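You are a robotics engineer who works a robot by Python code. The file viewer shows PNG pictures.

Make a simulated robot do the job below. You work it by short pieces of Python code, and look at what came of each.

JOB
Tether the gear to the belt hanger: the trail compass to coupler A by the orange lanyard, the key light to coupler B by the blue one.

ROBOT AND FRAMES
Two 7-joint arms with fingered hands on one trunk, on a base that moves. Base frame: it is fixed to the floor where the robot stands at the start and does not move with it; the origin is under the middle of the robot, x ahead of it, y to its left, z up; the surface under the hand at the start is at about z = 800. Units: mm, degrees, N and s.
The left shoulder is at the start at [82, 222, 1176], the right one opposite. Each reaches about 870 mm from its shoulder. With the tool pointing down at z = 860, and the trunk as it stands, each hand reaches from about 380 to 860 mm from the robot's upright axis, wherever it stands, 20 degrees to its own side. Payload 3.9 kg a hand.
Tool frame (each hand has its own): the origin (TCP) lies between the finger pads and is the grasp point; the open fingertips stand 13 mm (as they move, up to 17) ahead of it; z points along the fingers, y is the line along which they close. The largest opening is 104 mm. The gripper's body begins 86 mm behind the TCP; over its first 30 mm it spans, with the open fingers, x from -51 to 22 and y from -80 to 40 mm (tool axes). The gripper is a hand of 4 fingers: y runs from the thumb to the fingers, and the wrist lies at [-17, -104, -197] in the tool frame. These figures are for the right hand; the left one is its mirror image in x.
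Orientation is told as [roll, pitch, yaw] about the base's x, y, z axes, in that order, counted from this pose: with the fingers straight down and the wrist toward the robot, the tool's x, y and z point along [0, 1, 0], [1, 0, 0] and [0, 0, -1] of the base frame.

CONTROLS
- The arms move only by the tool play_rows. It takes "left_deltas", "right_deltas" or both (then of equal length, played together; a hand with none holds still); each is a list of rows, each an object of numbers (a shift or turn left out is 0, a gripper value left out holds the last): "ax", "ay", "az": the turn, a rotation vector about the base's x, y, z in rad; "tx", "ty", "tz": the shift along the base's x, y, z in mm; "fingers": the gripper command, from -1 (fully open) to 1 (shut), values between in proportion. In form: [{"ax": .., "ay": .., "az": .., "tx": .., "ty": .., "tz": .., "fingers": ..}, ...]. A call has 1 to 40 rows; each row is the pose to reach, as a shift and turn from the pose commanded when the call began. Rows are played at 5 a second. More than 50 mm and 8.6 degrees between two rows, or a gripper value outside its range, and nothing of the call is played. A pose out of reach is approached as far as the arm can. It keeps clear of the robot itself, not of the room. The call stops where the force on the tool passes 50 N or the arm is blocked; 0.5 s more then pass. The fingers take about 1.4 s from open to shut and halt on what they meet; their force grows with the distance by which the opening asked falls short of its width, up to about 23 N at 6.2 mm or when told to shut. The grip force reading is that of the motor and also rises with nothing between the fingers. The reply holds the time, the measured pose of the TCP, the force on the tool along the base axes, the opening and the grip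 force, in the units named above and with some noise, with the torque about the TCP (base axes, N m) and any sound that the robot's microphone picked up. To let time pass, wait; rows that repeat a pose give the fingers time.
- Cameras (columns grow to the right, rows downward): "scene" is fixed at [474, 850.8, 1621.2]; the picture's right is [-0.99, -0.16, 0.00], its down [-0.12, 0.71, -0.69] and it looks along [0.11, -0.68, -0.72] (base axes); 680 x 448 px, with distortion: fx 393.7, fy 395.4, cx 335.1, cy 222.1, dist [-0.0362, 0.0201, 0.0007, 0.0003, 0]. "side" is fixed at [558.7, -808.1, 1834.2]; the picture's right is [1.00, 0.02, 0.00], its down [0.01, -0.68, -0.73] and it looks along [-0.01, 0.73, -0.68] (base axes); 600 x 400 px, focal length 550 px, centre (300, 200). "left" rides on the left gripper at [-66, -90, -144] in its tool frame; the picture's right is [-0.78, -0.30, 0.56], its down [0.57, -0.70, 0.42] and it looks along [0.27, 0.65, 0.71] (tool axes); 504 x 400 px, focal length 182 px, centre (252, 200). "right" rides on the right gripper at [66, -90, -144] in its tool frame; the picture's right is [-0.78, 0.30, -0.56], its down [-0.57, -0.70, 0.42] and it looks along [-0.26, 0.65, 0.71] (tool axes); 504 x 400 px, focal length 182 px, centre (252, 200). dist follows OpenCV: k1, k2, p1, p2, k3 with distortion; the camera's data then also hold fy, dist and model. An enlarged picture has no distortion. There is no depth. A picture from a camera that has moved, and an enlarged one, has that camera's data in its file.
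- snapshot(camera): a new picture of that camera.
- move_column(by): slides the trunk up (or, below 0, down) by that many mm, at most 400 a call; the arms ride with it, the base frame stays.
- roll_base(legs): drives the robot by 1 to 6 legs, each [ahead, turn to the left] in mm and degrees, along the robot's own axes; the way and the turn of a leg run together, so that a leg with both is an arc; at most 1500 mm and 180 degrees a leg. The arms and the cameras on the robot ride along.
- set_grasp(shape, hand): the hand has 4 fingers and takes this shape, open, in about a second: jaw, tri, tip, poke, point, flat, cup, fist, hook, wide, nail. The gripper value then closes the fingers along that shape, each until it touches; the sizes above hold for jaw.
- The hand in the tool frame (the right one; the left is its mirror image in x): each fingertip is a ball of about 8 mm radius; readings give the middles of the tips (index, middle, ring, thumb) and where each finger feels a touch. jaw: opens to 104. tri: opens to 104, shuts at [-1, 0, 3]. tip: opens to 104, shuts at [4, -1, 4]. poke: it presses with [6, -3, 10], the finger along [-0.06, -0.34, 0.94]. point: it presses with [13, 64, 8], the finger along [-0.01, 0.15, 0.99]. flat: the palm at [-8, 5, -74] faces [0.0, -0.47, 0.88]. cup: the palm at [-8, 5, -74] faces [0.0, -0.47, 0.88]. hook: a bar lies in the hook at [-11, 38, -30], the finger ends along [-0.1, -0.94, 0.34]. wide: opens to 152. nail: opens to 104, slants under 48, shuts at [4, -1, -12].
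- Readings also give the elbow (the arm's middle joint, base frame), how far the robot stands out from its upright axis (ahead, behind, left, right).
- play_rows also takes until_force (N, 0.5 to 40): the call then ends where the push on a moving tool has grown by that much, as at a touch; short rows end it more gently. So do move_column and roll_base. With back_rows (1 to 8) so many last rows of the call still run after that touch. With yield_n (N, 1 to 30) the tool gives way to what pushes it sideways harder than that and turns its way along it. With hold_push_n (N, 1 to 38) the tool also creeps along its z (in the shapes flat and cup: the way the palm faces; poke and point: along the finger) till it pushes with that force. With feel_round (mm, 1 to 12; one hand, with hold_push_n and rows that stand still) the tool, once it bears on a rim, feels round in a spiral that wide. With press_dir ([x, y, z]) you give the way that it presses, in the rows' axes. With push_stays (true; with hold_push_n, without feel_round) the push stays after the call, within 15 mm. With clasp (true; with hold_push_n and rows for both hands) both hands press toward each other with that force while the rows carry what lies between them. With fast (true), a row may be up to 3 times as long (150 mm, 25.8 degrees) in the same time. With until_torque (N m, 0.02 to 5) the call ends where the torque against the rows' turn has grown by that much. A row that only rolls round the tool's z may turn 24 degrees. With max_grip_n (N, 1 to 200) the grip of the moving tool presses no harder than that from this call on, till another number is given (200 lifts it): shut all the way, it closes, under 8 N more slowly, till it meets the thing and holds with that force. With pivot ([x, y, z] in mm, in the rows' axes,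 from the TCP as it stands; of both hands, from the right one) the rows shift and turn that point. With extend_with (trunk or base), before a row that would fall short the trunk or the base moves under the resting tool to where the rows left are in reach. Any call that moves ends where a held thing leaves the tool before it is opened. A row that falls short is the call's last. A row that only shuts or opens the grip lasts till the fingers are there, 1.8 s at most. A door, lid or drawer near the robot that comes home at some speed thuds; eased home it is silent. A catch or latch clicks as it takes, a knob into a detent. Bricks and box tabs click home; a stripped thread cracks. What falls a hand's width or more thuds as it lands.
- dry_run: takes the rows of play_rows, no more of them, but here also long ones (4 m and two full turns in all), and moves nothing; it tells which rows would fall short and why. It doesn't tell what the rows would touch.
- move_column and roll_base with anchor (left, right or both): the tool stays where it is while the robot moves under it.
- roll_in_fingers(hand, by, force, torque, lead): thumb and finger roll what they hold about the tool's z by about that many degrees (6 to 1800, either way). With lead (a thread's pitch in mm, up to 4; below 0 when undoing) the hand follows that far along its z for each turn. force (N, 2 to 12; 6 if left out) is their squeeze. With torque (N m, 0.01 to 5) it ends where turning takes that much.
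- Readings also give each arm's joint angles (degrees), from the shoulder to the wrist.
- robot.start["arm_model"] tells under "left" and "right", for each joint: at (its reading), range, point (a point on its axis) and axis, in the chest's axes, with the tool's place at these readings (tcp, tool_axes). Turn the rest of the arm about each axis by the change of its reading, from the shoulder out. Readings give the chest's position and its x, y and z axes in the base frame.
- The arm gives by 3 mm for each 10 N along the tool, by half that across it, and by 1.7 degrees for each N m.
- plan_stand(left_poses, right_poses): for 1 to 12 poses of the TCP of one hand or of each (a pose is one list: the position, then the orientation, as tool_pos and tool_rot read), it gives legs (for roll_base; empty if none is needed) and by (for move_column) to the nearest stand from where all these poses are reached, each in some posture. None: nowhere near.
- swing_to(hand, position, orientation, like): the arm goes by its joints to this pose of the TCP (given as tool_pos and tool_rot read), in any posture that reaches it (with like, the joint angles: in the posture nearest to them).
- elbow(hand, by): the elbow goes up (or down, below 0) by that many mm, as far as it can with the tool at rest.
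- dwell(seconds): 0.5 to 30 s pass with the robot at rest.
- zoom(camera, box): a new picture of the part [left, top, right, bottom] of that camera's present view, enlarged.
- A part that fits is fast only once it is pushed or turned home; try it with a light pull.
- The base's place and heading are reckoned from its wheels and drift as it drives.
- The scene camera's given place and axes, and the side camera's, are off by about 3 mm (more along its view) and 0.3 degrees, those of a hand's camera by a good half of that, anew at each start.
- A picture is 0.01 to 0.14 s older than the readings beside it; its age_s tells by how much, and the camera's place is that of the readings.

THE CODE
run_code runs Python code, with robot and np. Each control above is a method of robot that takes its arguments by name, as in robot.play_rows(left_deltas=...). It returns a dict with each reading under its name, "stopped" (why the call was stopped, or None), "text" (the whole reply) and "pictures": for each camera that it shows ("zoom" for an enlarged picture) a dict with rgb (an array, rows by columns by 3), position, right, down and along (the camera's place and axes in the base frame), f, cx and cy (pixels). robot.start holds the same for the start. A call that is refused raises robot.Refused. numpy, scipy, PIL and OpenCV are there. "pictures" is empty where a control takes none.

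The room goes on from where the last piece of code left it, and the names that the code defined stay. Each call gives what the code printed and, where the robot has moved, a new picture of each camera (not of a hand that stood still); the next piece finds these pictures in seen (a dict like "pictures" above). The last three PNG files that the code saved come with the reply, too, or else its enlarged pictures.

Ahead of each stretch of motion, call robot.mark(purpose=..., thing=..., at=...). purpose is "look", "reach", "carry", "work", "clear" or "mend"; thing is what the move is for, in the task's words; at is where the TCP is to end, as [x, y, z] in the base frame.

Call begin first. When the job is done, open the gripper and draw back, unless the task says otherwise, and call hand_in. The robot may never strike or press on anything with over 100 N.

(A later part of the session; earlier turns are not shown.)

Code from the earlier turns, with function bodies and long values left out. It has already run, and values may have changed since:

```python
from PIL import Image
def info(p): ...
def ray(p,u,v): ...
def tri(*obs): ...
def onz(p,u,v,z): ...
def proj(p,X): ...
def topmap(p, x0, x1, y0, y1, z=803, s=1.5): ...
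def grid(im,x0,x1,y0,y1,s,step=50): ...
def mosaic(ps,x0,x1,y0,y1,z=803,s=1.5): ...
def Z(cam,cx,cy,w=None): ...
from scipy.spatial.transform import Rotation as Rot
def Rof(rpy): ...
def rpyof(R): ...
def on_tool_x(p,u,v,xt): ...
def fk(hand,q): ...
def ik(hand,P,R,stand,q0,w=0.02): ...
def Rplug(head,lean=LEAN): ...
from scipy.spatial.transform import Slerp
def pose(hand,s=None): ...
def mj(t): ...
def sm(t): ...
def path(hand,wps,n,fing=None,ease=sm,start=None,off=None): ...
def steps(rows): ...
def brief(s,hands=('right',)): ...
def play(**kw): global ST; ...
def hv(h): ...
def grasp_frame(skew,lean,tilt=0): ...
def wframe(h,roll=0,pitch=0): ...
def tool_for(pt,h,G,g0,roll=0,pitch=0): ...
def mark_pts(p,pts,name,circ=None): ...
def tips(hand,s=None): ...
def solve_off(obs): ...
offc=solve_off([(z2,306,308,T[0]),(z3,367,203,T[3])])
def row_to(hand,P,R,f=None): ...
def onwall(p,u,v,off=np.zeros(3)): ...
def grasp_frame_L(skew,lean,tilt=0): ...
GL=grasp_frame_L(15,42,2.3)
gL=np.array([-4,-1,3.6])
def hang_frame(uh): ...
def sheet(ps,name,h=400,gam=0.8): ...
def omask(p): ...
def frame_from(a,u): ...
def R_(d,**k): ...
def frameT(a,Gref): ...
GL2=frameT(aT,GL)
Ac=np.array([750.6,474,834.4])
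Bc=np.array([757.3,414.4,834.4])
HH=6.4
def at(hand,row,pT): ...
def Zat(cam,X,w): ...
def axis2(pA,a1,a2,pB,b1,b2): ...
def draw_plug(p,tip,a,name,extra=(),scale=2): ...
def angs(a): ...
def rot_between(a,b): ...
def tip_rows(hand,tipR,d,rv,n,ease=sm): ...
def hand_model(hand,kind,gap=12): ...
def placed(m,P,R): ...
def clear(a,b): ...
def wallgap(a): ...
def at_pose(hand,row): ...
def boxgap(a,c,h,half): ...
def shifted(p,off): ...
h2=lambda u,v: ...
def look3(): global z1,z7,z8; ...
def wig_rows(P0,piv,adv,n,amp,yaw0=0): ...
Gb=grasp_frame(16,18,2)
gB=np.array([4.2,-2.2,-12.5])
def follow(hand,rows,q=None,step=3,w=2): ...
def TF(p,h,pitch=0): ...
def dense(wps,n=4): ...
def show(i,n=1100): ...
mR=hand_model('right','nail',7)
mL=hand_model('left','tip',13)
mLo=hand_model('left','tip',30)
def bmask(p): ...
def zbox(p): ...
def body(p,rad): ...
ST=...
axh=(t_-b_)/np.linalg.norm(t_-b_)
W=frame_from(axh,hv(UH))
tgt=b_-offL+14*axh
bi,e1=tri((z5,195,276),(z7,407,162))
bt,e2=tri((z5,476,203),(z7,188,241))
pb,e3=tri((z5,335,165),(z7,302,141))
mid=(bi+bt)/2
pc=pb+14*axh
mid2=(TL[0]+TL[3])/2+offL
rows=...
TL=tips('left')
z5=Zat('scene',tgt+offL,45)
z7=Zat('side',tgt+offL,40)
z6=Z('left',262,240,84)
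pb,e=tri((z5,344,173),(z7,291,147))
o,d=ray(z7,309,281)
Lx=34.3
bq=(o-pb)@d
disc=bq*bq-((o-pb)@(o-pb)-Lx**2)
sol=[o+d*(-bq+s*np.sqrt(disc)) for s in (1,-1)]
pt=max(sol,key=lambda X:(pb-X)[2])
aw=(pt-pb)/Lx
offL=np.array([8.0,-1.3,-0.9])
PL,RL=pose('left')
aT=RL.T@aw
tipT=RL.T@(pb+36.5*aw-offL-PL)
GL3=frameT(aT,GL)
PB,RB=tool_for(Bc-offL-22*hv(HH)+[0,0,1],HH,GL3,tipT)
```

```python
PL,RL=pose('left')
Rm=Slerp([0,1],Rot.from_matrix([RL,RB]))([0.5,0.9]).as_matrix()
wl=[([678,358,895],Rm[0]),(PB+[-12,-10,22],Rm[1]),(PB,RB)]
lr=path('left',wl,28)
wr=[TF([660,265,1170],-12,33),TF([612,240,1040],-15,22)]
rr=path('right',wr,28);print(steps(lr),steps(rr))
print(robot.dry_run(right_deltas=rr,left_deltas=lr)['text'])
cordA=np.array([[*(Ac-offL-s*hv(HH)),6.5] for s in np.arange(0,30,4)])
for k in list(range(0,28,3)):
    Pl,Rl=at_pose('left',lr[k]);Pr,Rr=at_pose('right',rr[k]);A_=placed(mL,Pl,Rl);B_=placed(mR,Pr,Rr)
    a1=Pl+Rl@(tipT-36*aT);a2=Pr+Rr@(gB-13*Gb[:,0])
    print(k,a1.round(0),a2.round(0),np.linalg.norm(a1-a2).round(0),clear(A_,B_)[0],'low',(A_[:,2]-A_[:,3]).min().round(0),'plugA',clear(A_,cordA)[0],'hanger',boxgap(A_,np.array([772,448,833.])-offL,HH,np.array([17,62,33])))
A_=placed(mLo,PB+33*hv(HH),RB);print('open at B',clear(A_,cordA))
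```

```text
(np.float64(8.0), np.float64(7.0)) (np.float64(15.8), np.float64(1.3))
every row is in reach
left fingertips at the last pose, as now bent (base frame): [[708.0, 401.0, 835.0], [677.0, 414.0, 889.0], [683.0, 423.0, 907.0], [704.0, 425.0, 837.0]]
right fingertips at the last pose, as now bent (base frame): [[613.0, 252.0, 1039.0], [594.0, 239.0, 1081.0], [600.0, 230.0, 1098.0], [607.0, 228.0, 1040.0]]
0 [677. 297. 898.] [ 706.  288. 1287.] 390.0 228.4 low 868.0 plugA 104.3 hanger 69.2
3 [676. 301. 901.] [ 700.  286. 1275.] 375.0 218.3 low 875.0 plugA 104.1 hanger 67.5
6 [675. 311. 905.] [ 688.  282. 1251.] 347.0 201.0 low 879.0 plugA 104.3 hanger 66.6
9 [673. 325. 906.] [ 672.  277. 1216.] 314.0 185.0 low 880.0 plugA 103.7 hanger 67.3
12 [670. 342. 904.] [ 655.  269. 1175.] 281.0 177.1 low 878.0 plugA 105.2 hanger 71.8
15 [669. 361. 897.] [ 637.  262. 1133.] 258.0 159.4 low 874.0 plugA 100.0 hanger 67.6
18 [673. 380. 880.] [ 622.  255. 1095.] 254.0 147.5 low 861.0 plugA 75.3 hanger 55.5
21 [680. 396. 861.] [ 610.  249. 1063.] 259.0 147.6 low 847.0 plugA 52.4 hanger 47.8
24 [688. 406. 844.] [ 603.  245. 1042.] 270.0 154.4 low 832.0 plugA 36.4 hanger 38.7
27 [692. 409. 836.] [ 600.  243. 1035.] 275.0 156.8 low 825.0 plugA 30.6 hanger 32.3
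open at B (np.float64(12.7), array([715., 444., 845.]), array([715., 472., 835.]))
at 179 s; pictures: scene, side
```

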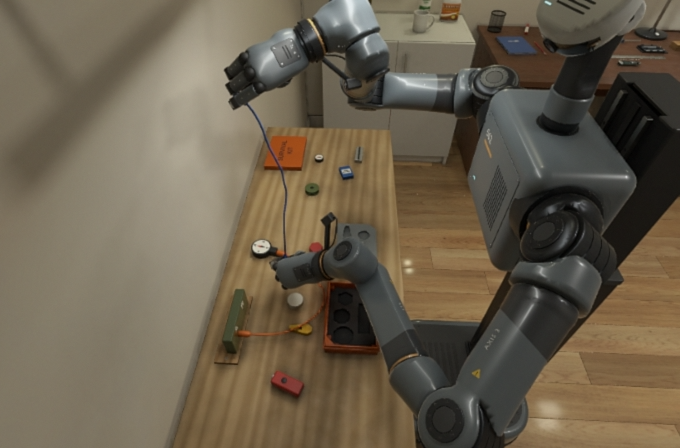

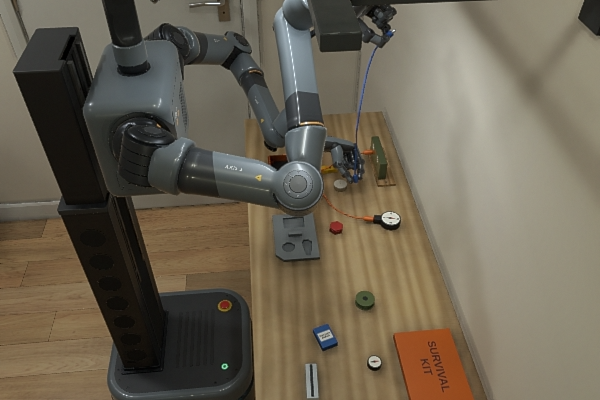

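```python
robot.mark(purpose='carry',thing='blue lanyard to coupler B',at=[float(v) for v in PB])
play(left_deltas=lr,right_deltas=rr);brief(ST,('left','right'))
X=Bc-20*hv(HH)
z5=Zat('scene',X,42);z7=Zat('side',X,36);z6=Zat('right',X-offc,60)
Image.fromarray(z5['rgb']).save('a.png');Image.fromarray(z7['rgb']).save('b.png');Image.fromarray(z6['rgb']).save('c.png')
```

```text
t 184.8 stopped: None
left pos [707.2, 414.2, 840.6] rot [39.5, -11.7, -66.6] F [0.2, 0.6, -0.2] M [0.02, 0.01, -0.01] gap 13.8 grip 15.7
   tips [[-8.3, 9.4, 3.4], [11.2, -2.0, -57.3], [29.7, -4.9, -64.5], [0.2, -11.8, 2.2]] q [54.2, 71.8, -88.7, 103.1, -48.2, -10.8, 82.7] elbow [324.1, 697.6, 1140.4]
right pos [622.1, 240.1, 1033.9] rot [-38.6, -11.7, 64.0] F [-0.1, -0.2, -0.3] M [0.02, -0.02, 0.0] gap 5.7 grip 4.0
   tips [[8.0, 7.3, -10.3], [-10.4, -3.1, -53.5], [-30.7, -4.6, -61.2], [0.0, -14.6, -13.0]] q [34.7, 40.7, -50.1, 142.4, 7.1, -83.5, 12.6] elbow [427.8, -136.5, 999.4]
  > left_touch: [[-6.2, 6.1, 2.7], -, -, [-2.8, -5.8, 2.0]]
  > right_touch: [[6.3, 2.7, -10.3], -, -, [2.3, -8.9, -10.4]]
  > left joints allow a turn about the tool's z of: [140.0, -170.0]
  > right joints allow a turn about the tool's z of: [100.0, -250.0]
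at 185 s; pictures: scene, right, left, side, a.png, b.png, c.png
```

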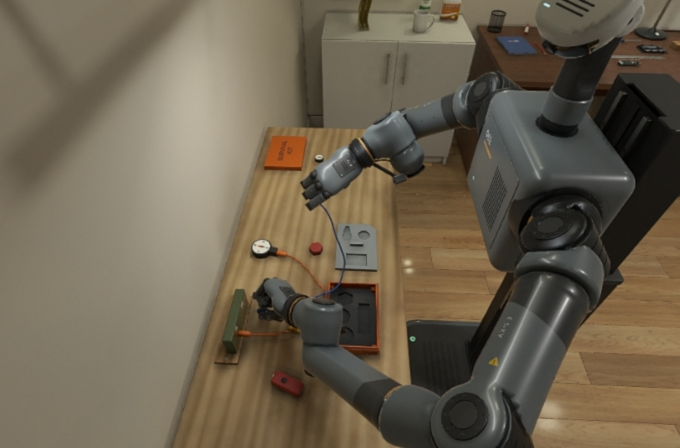

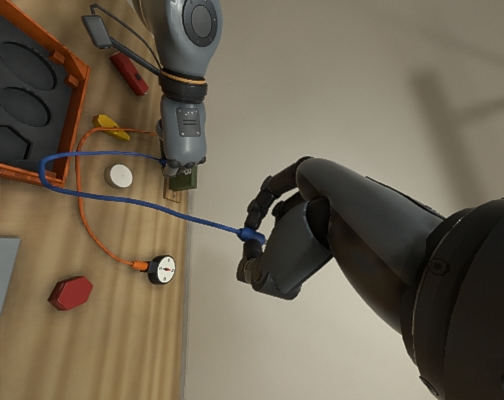

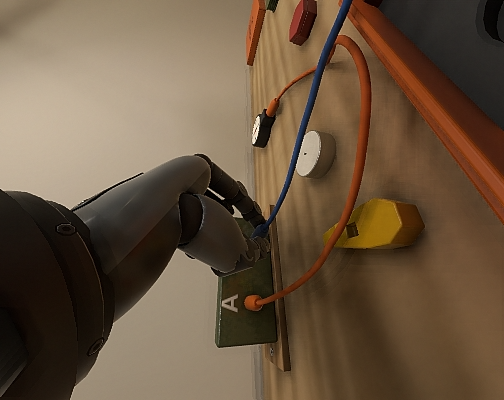

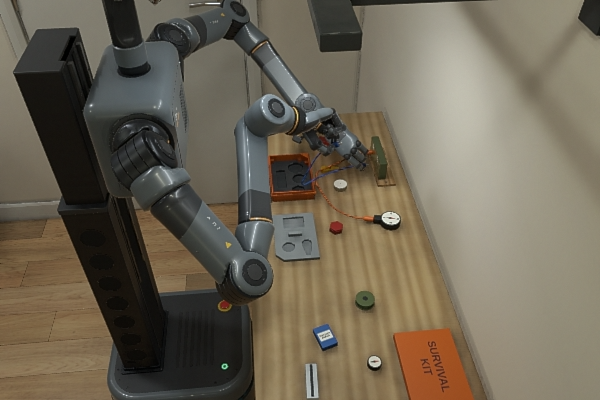

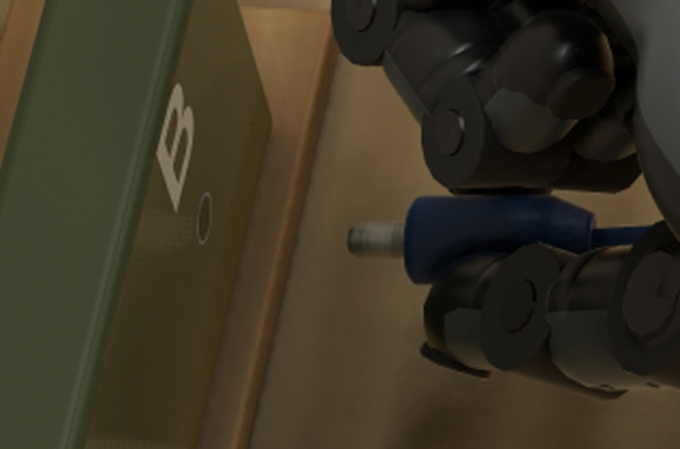

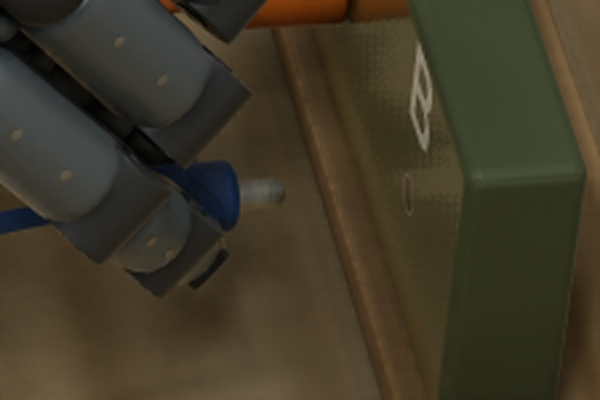

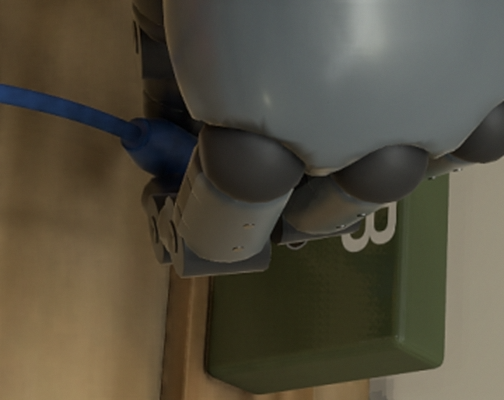

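```python
tip,e=tri((z5,347,239.5),(z7,286,190.5));Bc2,e2=tri((z5,204,218.5),(z7,408,193.5));print(tip,e,Bc2,e2)
a=axis2(z5,(347,239.5),(596,237),z7,(286,190.5),(45,216.5));a*=np.sign(a[0]);print(angs(a))
WH=wframe(HH);print('tip - socket (ahead,left,up)',WH.T@(tip-Bc2))
PL,RL=pose('left');print('predicted',PL+RL@tipT+offL,angs(RL@aT))
draw_plug(z5,tip,a,'a.png',[Bc2]);draw_plug(z7,tip,a,'b.png',[Bc2]);draw_plug(shifted(z6,offc),tip,a,'c.png',[Bc2]);
```

```text
[735.4 414.7 834.7] [0.2 0.2] [757.4 414.6 834.4] [0.4 0.4]
[10.2  0.2]
tip - socket (ahead,left,up) [-21.8   2.5   0.3]
predicted [736.1 413.4 837.1] [ 6.5 -0.2]
at 185 s; pictures: a.png, b.png, c.png
```

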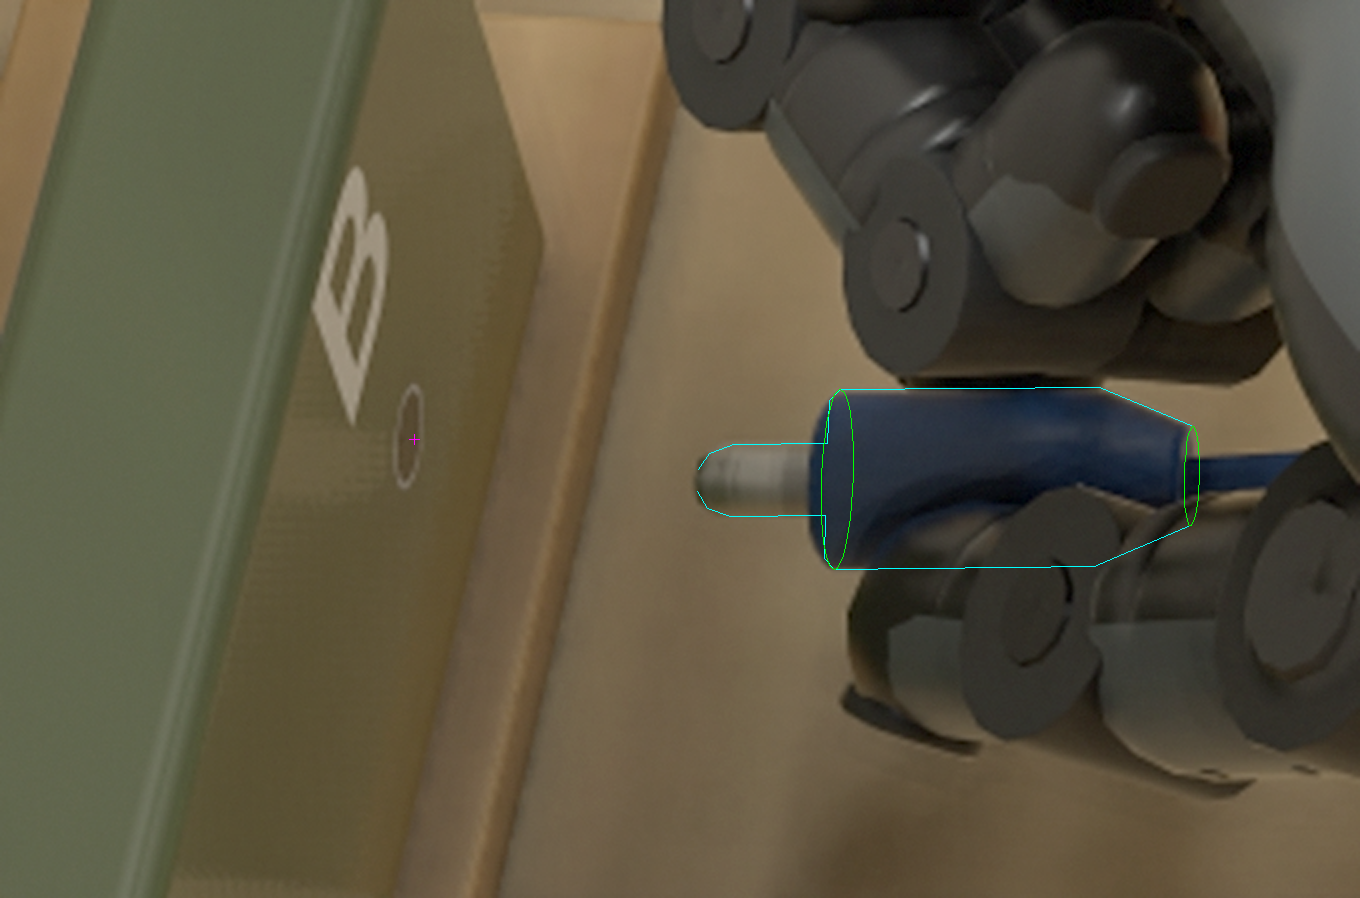

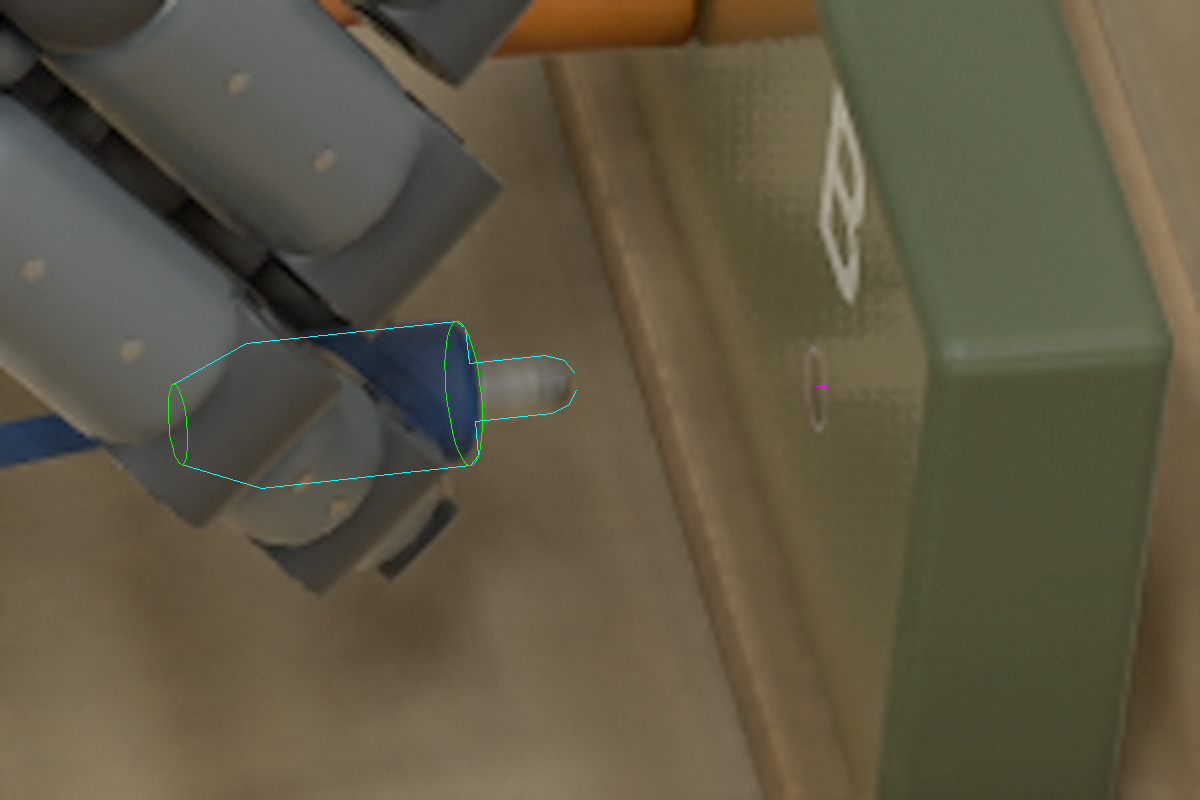

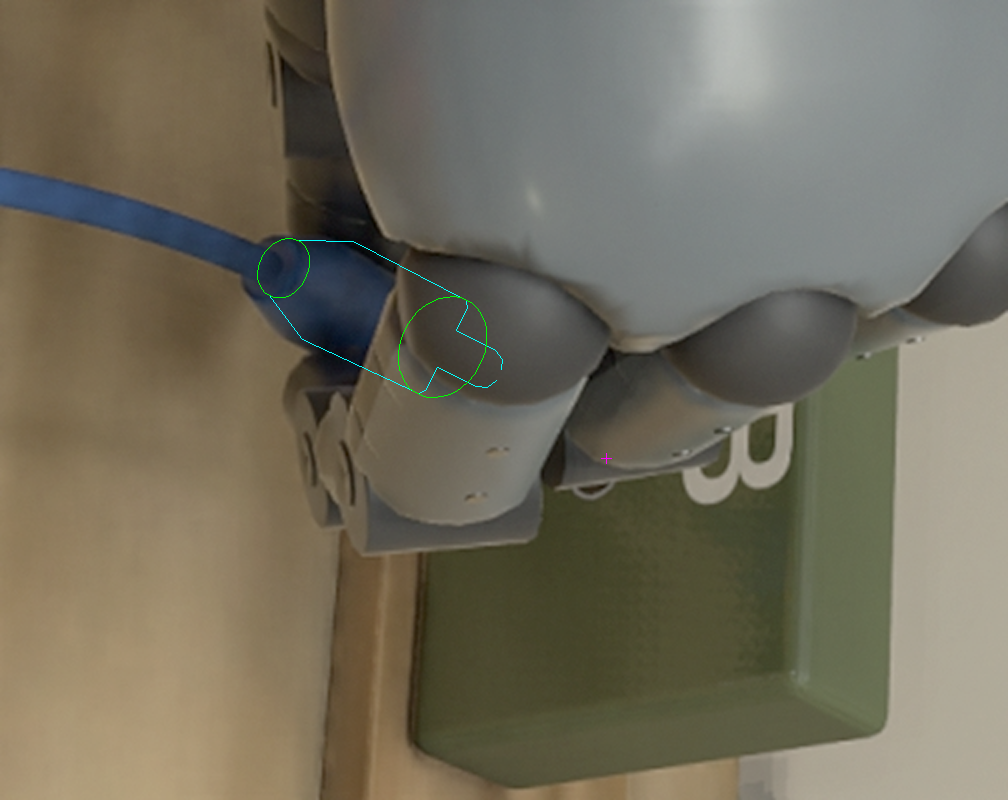

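```python
d=Bc2-3*hv(HH)-tip
rows=tip_rows('left',tip-offL,d,rot_between(a,hv(HH)),7)
robot.mark(purpose='carry',thing='blue lanyard to coupler B',at=[float(v) for v in pose('left')[0]+d+12*hv(HH)])
play(left_deltas=rows);brief(ST,('left',))
X=Bc-12*hv(HH)
z5=Zat('scene',X,36);z7=Zat('side',X,30)
draw_plug(z5,Bc2-3*hv(HH),hv(HH),'a.png',[Bc2]);draw_plug(z7,Bc2-3*hv(HH),hv(HH),'b.png',[Bc2]);
```

```text
t 186.7 stopped: None
left pos [724.7, 414.2, 840.1] rot [39.8, -11.7, -70.4] F [0.8, 0.9, 1.1] M [-0.06, -0.01, 0.05] gap 13.8 grip 16.0
   tips [[-8.3, 9.4, 3.4], [11.2, -2.0, -57.3], [29.7, -4.9, -64.5], [-1.7, -11.2, 1.4]] q [45.2, 68.0, -74.9, 96.7, -54.0, -0.2, 81.6] elbow [319.2, 695.5, 1106.9]
  > left_touch: [[-5.7, 6.3, 2.4], -, -, [-2.9, -6.1, 2.3]]
  > right_touch: [[6.0, 2.8, -10.4], -, -, [1.5, -9.3, -11.2]]
  > left joints allow a turn about the tool's z of: [150.0, -200.0]
at 187 s; pictures: scene, left, side, a.png, b.png
```

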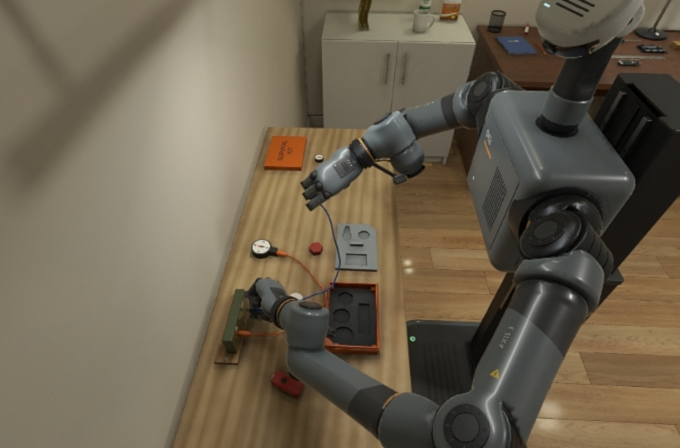

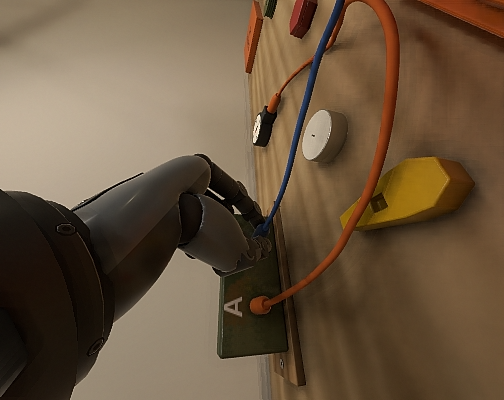

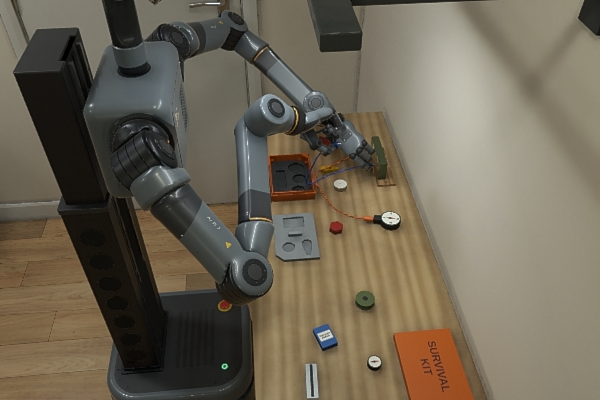

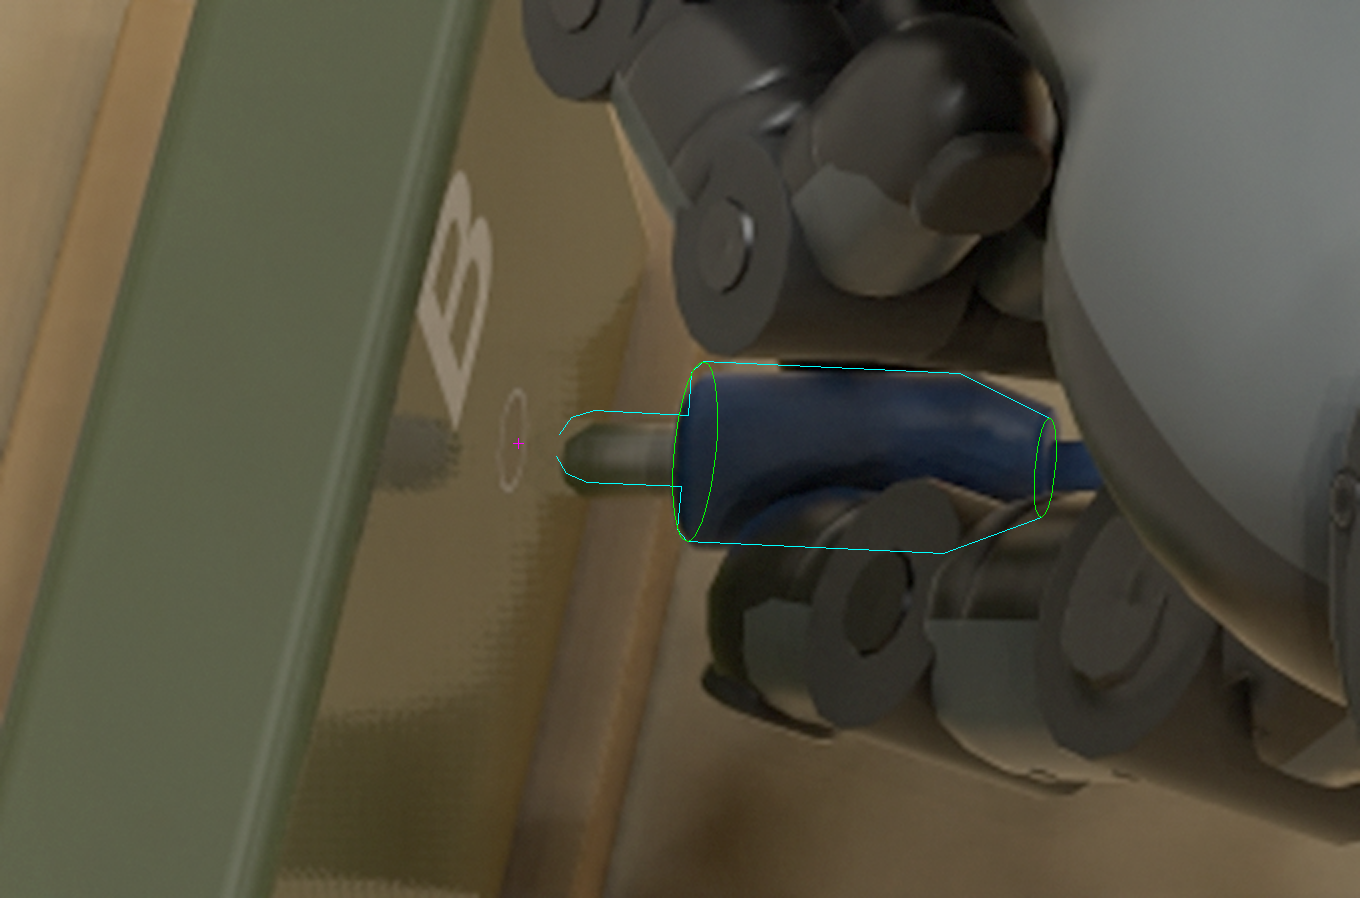

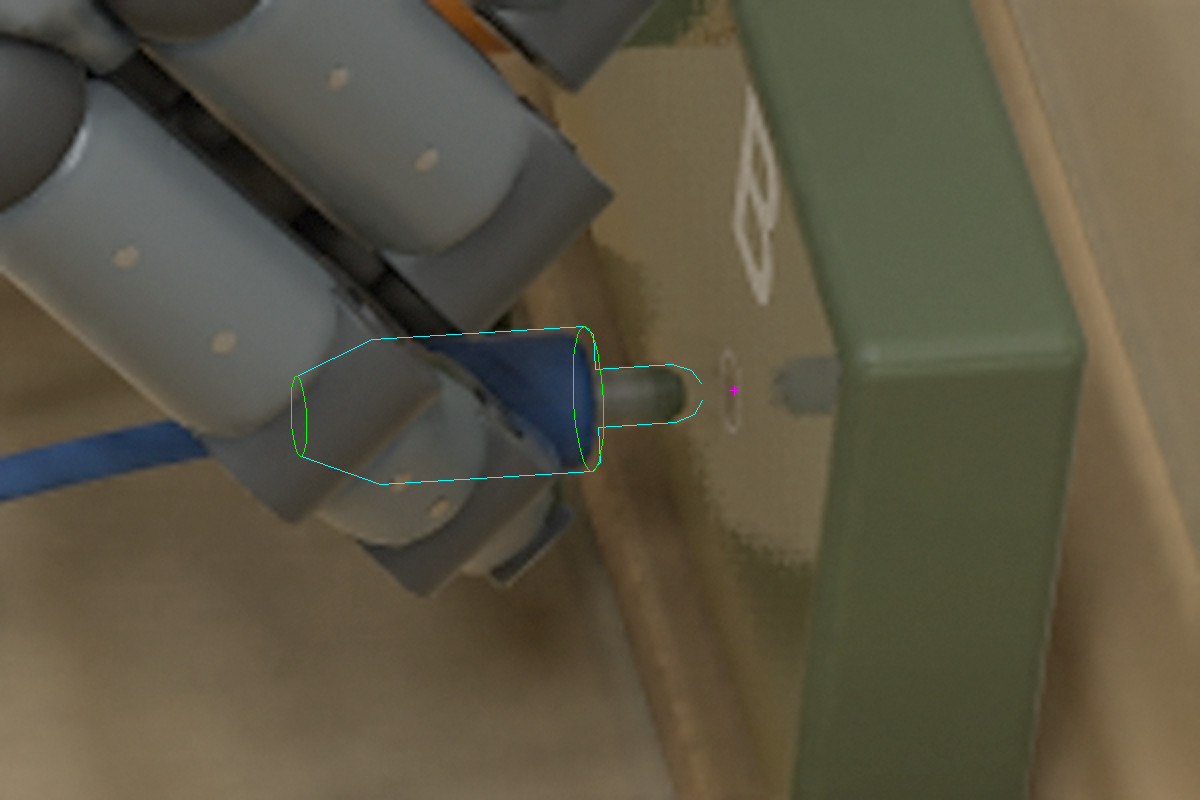

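```python
tip,e=tri((z5,*h2(563,459)),(z7,*h2(684,392)));print(tip,e,WH.T@(tip-Bc2))
a=axis2(z5,h2(563,459),h2(1058,465),z7,h2(684,392),h2(200,437));a*=np.sign(a[0]);print(angs(a))
o_=WH.T@(tip-Bc2);d=-o_[1]*WH[:,1]-o_[2]*WH[:,2]+1.5*hv(HH)
rv=0.8*rot_between(a,hv(HH));print(np.degrees(rv))
rows=tip_rows('left',tip-offL,d,rv,2,ease=lambda t:t);last=rows[-1]
for s in np.arange(1.5,18.1,1.5):
    q=dict(last);q['tx']+=float(s*hv(HH)[0]);q['ty']+=float(s*hv(HH)[1]);rows.append(q)
robot.mark(purpose='work',thing='blue lanyard into coupler B',at=[float(v) for v in pose('left')[0]+13*hv(HH)])
play(left_deltas=rows,until_force=12);brief(ST,('left',))
z5=Zat('scene',X,36);z7=Zat('side',X,30)
draw_plug(z5,Bc2+9.5*hv(HH),hv(HH),'a.png',[Bc2]);draw_plug(z7,Bc2+9.5*hv(HH),hv(HH),'b.png',[Bc2]);
```

```text
[753.4 415.1 833.8] [0.4 0.4] [-3.9  0.9 -0.6]
[8.8 0.3]
[-0.   0.3 -1.9]
t 189.8 stopped: None
left pos [740.5, 416.4, 841.3] rot [39.1, -11.6, -72.4] F [-8.7, -1.1, 0.0] M [-0.03, 0.03, -0.05] gap 12.2 grip 15.7
   tips [[-8.3, 9.4, 3.4], [11.2, -2.0, -57.3], [29.7, -4.9, -64.5], [-1.7, -11.2, 1.4]] q [43.1, 64.7, -69.9, 92.0, -53.1, 5.8, 78.2] elbow [323.6, 687.5, 1093.9]
  > left_touch: [[-6.4, 6.0, 3.1], -, -, [-2.2, -5.8, 0.7]]
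  > right_touch: [[5.7, 2.8, -9.6], -, -, [2.2, -8.7, -11.2]]
  > left joints allow a turn about the tool's z of: [200.0, -190.0]
  > heard: snap
at 190 s; pictures: scene, left, side, a.png, b.png
```

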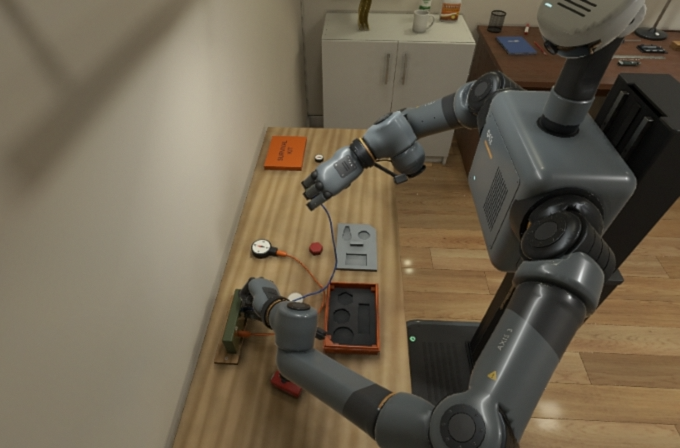

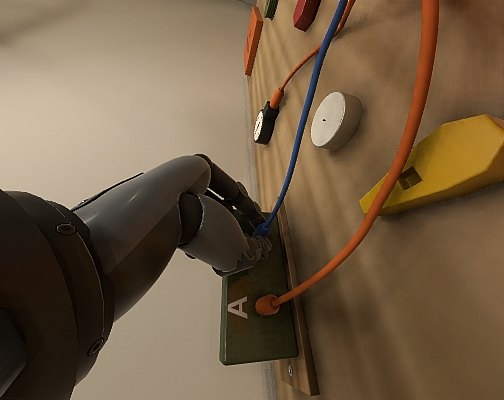

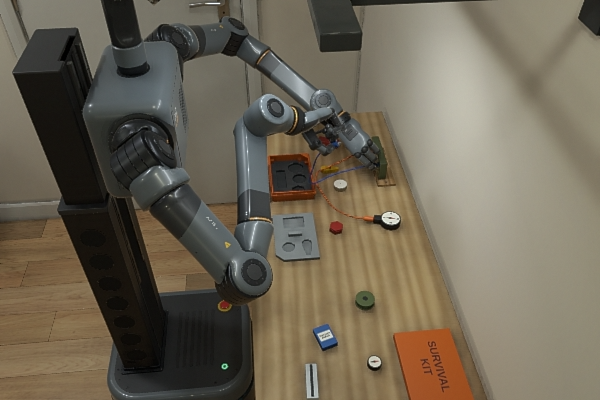

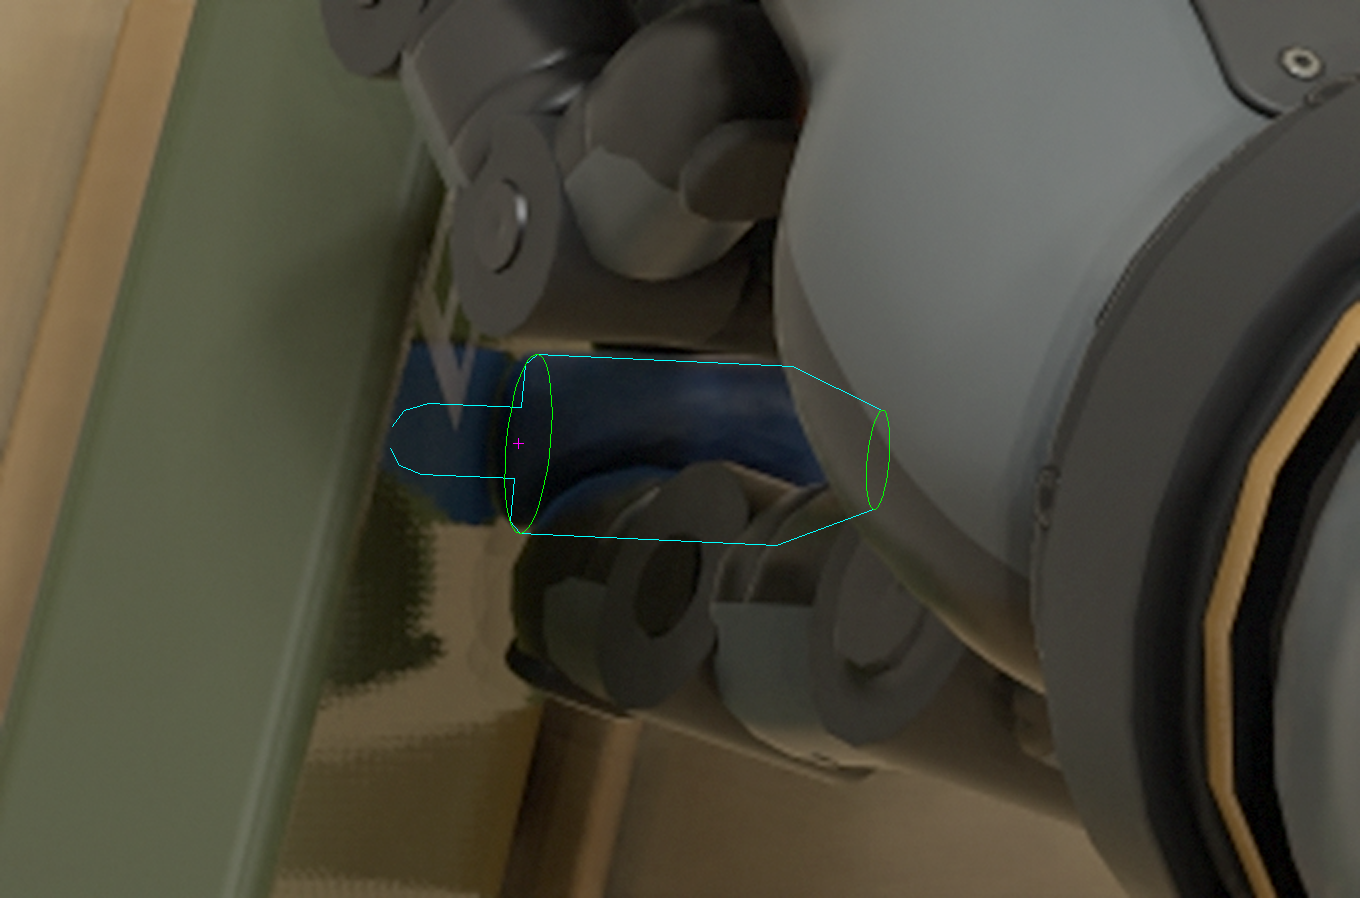

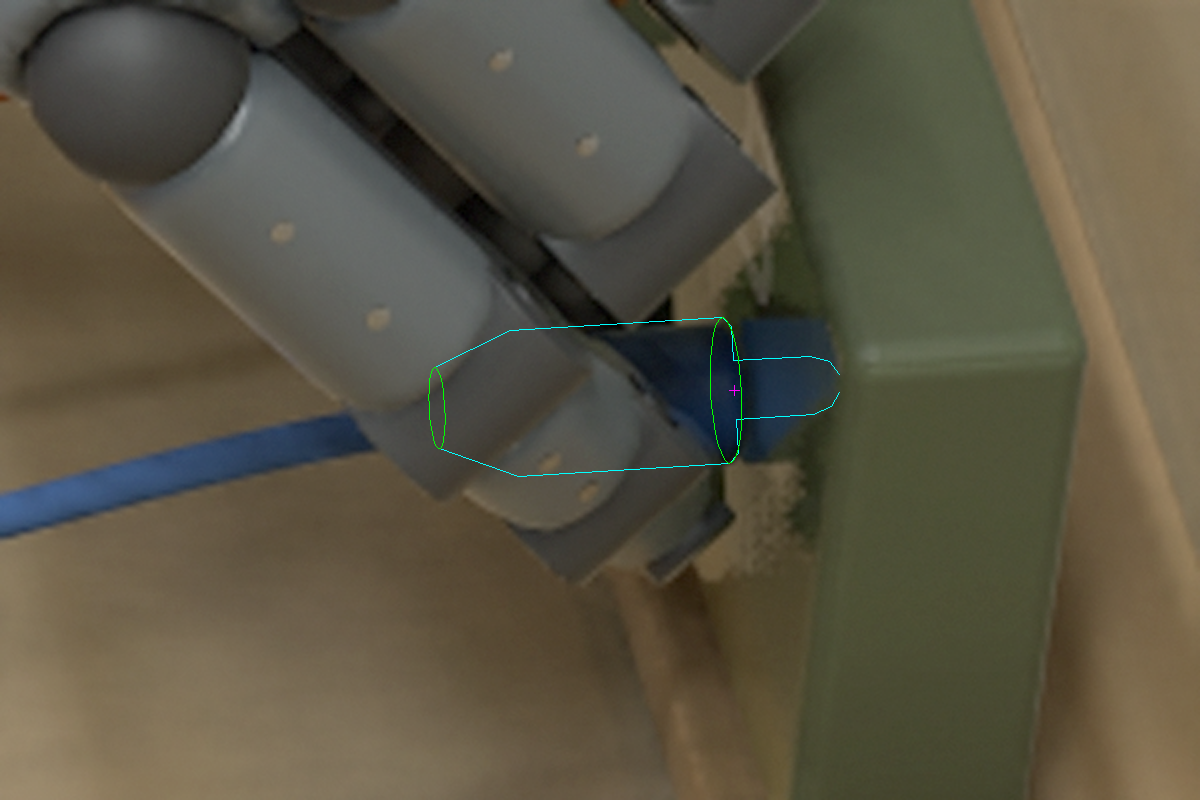

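```python
rows=[R_(-hv(HH)*s) for s in (2.5,5,7,8,8,8,8)]
play(left_deltas=rows);brief(ST,('left',))
z5=Zat('scene',X,36)
draw_plug(z5,Bc2+9.5*hv(HH),hv(HH),'a.png',[Bc2],1);
z6=Zat('scene',[620,553,812],60);Image.fromarray(z6['rgb']).save('b.png')
```

```text
t 191.3 stopped: None
left pos [738.4, 414.4, 841.0] rot [39.3, -11.5, -72.1] F [2.7, -0.2, -0.3] M [0.0, -0.02, 0.02] gap 12.4 grip 16.4
   tips [[-8.3, 9.4, 3.4], [11.2, -2.0, -57.3], [29.7, -4.9, -64.5], [-0.5, -12.4, 2.5]] q [42.9, 65.3, -70.1, 93.0, -53.3, 4.8, 78.3] elbow [320.8, 687.7, 1092.3]
  > left_touch: [[-6.2, 6.1, 2.8], -, -, [-2.7, -6.0, 1.5]]
  > right_touch: [[6.2, 2.5, -10.6], -, -, [1.7, -9.8, -11.1]]
  > left joints allow a turn about the tool's z of: [190.0, -190.0]
at 191 s; pictures: scene, side, a.png, b.png
```

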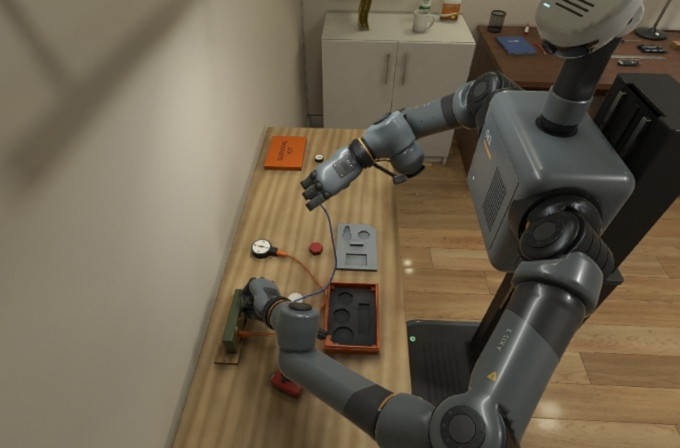

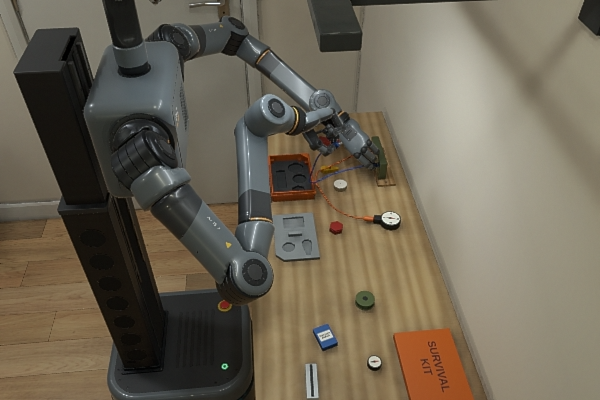

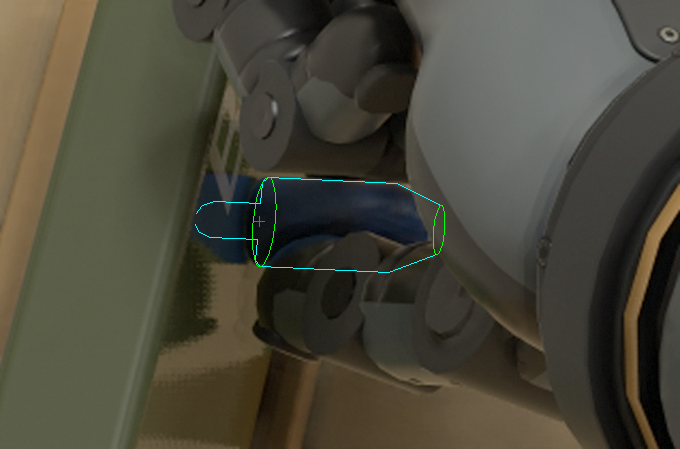

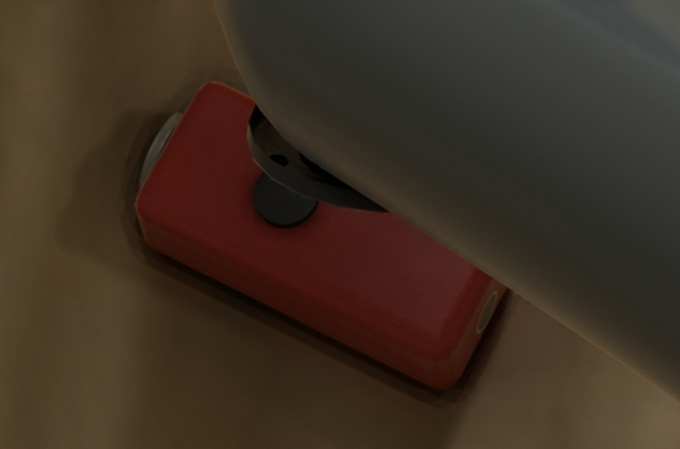

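```python
PR,RR=pose('right');pin=PR+RR@gB+offc
z5=Zat('scene',pin,40);z7=Zat('side',pin,32);z1=Z('right',255,240,64)
Image.fromarray(z5['rgb']).save('a.png');Image.fromarray(z7['rgb']).save('b.png');Image.fromarray(z1['rgb']).save('c.png')
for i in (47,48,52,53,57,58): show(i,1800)
```

```text
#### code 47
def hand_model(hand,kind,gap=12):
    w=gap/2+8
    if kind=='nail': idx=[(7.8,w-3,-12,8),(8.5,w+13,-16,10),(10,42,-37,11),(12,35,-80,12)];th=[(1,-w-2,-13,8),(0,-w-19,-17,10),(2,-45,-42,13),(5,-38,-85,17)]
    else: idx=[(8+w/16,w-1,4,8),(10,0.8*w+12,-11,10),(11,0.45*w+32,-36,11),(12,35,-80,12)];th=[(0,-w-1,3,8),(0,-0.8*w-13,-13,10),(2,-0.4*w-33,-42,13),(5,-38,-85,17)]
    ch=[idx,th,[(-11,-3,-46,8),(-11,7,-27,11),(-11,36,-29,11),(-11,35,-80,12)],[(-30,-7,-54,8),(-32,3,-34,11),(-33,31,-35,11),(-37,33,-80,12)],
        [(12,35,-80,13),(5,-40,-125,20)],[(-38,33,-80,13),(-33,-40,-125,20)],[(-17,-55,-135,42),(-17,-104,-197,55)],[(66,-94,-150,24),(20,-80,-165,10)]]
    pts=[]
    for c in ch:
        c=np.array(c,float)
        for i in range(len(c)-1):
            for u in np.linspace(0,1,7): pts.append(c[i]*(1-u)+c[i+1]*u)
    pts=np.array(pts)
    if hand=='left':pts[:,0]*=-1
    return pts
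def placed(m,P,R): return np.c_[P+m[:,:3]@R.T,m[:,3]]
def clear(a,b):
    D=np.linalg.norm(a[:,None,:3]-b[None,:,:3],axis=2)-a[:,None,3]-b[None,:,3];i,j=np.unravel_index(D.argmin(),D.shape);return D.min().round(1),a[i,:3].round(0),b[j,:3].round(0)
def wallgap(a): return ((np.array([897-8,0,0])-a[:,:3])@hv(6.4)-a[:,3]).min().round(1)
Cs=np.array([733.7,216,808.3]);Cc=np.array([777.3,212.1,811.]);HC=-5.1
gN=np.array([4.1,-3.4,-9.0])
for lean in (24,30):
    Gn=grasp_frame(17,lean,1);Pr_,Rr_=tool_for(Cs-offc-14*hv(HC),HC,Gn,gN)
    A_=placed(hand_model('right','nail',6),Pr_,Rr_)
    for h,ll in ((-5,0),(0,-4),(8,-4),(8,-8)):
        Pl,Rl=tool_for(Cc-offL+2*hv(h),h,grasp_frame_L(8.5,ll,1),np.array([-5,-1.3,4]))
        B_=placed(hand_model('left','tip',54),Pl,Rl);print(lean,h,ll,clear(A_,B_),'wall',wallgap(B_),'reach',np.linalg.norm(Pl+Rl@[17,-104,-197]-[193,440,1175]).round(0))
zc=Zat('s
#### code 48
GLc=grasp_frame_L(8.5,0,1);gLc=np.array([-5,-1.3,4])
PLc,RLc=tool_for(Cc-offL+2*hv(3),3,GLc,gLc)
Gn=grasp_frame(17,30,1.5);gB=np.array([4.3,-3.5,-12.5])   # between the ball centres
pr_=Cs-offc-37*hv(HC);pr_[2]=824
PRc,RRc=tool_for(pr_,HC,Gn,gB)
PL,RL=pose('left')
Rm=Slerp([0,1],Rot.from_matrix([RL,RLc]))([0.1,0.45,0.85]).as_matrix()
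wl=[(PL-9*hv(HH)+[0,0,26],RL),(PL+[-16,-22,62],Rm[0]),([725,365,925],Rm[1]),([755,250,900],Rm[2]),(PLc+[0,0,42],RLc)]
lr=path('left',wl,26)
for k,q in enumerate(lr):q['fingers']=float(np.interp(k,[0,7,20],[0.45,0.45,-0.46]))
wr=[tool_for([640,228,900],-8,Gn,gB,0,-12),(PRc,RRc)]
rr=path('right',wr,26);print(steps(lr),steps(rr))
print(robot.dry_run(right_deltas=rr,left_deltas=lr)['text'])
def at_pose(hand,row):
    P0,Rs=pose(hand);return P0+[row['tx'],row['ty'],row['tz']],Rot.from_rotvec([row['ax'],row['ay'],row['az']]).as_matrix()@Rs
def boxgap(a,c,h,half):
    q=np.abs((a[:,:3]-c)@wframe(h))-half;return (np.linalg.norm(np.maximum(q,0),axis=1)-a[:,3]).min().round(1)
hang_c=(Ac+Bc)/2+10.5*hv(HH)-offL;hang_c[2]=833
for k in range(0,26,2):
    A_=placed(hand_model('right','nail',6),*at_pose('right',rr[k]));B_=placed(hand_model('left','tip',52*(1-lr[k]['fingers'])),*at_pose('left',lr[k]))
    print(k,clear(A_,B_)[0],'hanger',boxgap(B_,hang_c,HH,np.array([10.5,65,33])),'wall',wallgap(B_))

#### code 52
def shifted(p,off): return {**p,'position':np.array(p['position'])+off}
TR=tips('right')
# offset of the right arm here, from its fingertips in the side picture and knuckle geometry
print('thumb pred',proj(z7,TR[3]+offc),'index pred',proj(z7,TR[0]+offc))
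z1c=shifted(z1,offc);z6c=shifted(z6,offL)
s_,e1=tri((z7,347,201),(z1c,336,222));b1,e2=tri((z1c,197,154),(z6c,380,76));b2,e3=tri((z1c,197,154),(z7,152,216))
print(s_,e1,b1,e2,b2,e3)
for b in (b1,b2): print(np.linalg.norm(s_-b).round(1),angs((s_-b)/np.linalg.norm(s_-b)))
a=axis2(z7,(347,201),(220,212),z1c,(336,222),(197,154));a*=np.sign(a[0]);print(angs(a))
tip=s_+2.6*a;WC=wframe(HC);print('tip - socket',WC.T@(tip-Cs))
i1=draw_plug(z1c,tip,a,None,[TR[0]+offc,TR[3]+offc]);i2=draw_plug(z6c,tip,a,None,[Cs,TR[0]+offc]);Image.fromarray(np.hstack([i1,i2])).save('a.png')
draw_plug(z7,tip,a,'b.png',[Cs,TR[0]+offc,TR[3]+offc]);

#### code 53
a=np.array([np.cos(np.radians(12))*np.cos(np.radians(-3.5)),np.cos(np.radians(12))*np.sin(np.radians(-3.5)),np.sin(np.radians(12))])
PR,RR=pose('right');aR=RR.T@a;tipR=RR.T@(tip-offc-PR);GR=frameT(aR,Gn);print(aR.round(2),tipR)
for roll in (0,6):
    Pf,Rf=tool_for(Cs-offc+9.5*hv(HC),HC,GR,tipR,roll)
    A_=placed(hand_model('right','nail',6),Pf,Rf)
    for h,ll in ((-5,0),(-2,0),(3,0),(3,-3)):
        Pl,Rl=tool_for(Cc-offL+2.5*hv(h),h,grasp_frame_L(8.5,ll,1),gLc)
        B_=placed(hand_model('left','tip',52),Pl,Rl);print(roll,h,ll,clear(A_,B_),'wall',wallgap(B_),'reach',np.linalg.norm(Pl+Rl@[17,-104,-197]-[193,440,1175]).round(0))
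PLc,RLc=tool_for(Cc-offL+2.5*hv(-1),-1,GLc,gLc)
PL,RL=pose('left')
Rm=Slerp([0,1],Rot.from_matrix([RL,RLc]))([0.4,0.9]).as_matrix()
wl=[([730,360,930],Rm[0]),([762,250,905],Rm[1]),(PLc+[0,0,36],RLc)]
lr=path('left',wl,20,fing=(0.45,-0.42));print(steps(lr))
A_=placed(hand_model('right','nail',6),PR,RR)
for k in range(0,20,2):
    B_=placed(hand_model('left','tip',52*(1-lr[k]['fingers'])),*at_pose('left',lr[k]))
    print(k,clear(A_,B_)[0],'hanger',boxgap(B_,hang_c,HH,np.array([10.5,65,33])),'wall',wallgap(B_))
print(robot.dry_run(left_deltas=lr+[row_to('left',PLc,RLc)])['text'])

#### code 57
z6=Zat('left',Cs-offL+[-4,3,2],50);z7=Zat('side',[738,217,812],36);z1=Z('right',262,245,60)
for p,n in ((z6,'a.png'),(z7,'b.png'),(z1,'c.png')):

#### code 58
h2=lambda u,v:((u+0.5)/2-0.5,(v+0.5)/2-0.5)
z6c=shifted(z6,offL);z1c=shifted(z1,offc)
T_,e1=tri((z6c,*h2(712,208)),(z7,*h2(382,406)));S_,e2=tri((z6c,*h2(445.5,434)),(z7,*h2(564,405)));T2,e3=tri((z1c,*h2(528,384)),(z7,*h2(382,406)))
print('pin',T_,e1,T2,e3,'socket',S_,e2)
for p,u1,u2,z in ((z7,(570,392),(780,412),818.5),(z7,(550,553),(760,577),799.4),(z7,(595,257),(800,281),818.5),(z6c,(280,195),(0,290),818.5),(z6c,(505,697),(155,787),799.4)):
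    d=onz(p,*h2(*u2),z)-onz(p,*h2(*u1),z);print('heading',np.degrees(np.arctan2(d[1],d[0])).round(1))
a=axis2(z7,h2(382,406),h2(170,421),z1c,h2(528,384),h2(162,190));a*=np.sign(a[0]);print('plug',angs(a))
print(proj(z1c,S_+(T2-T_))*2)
at 191 s; pictures: a.png, b.png, c.png
```

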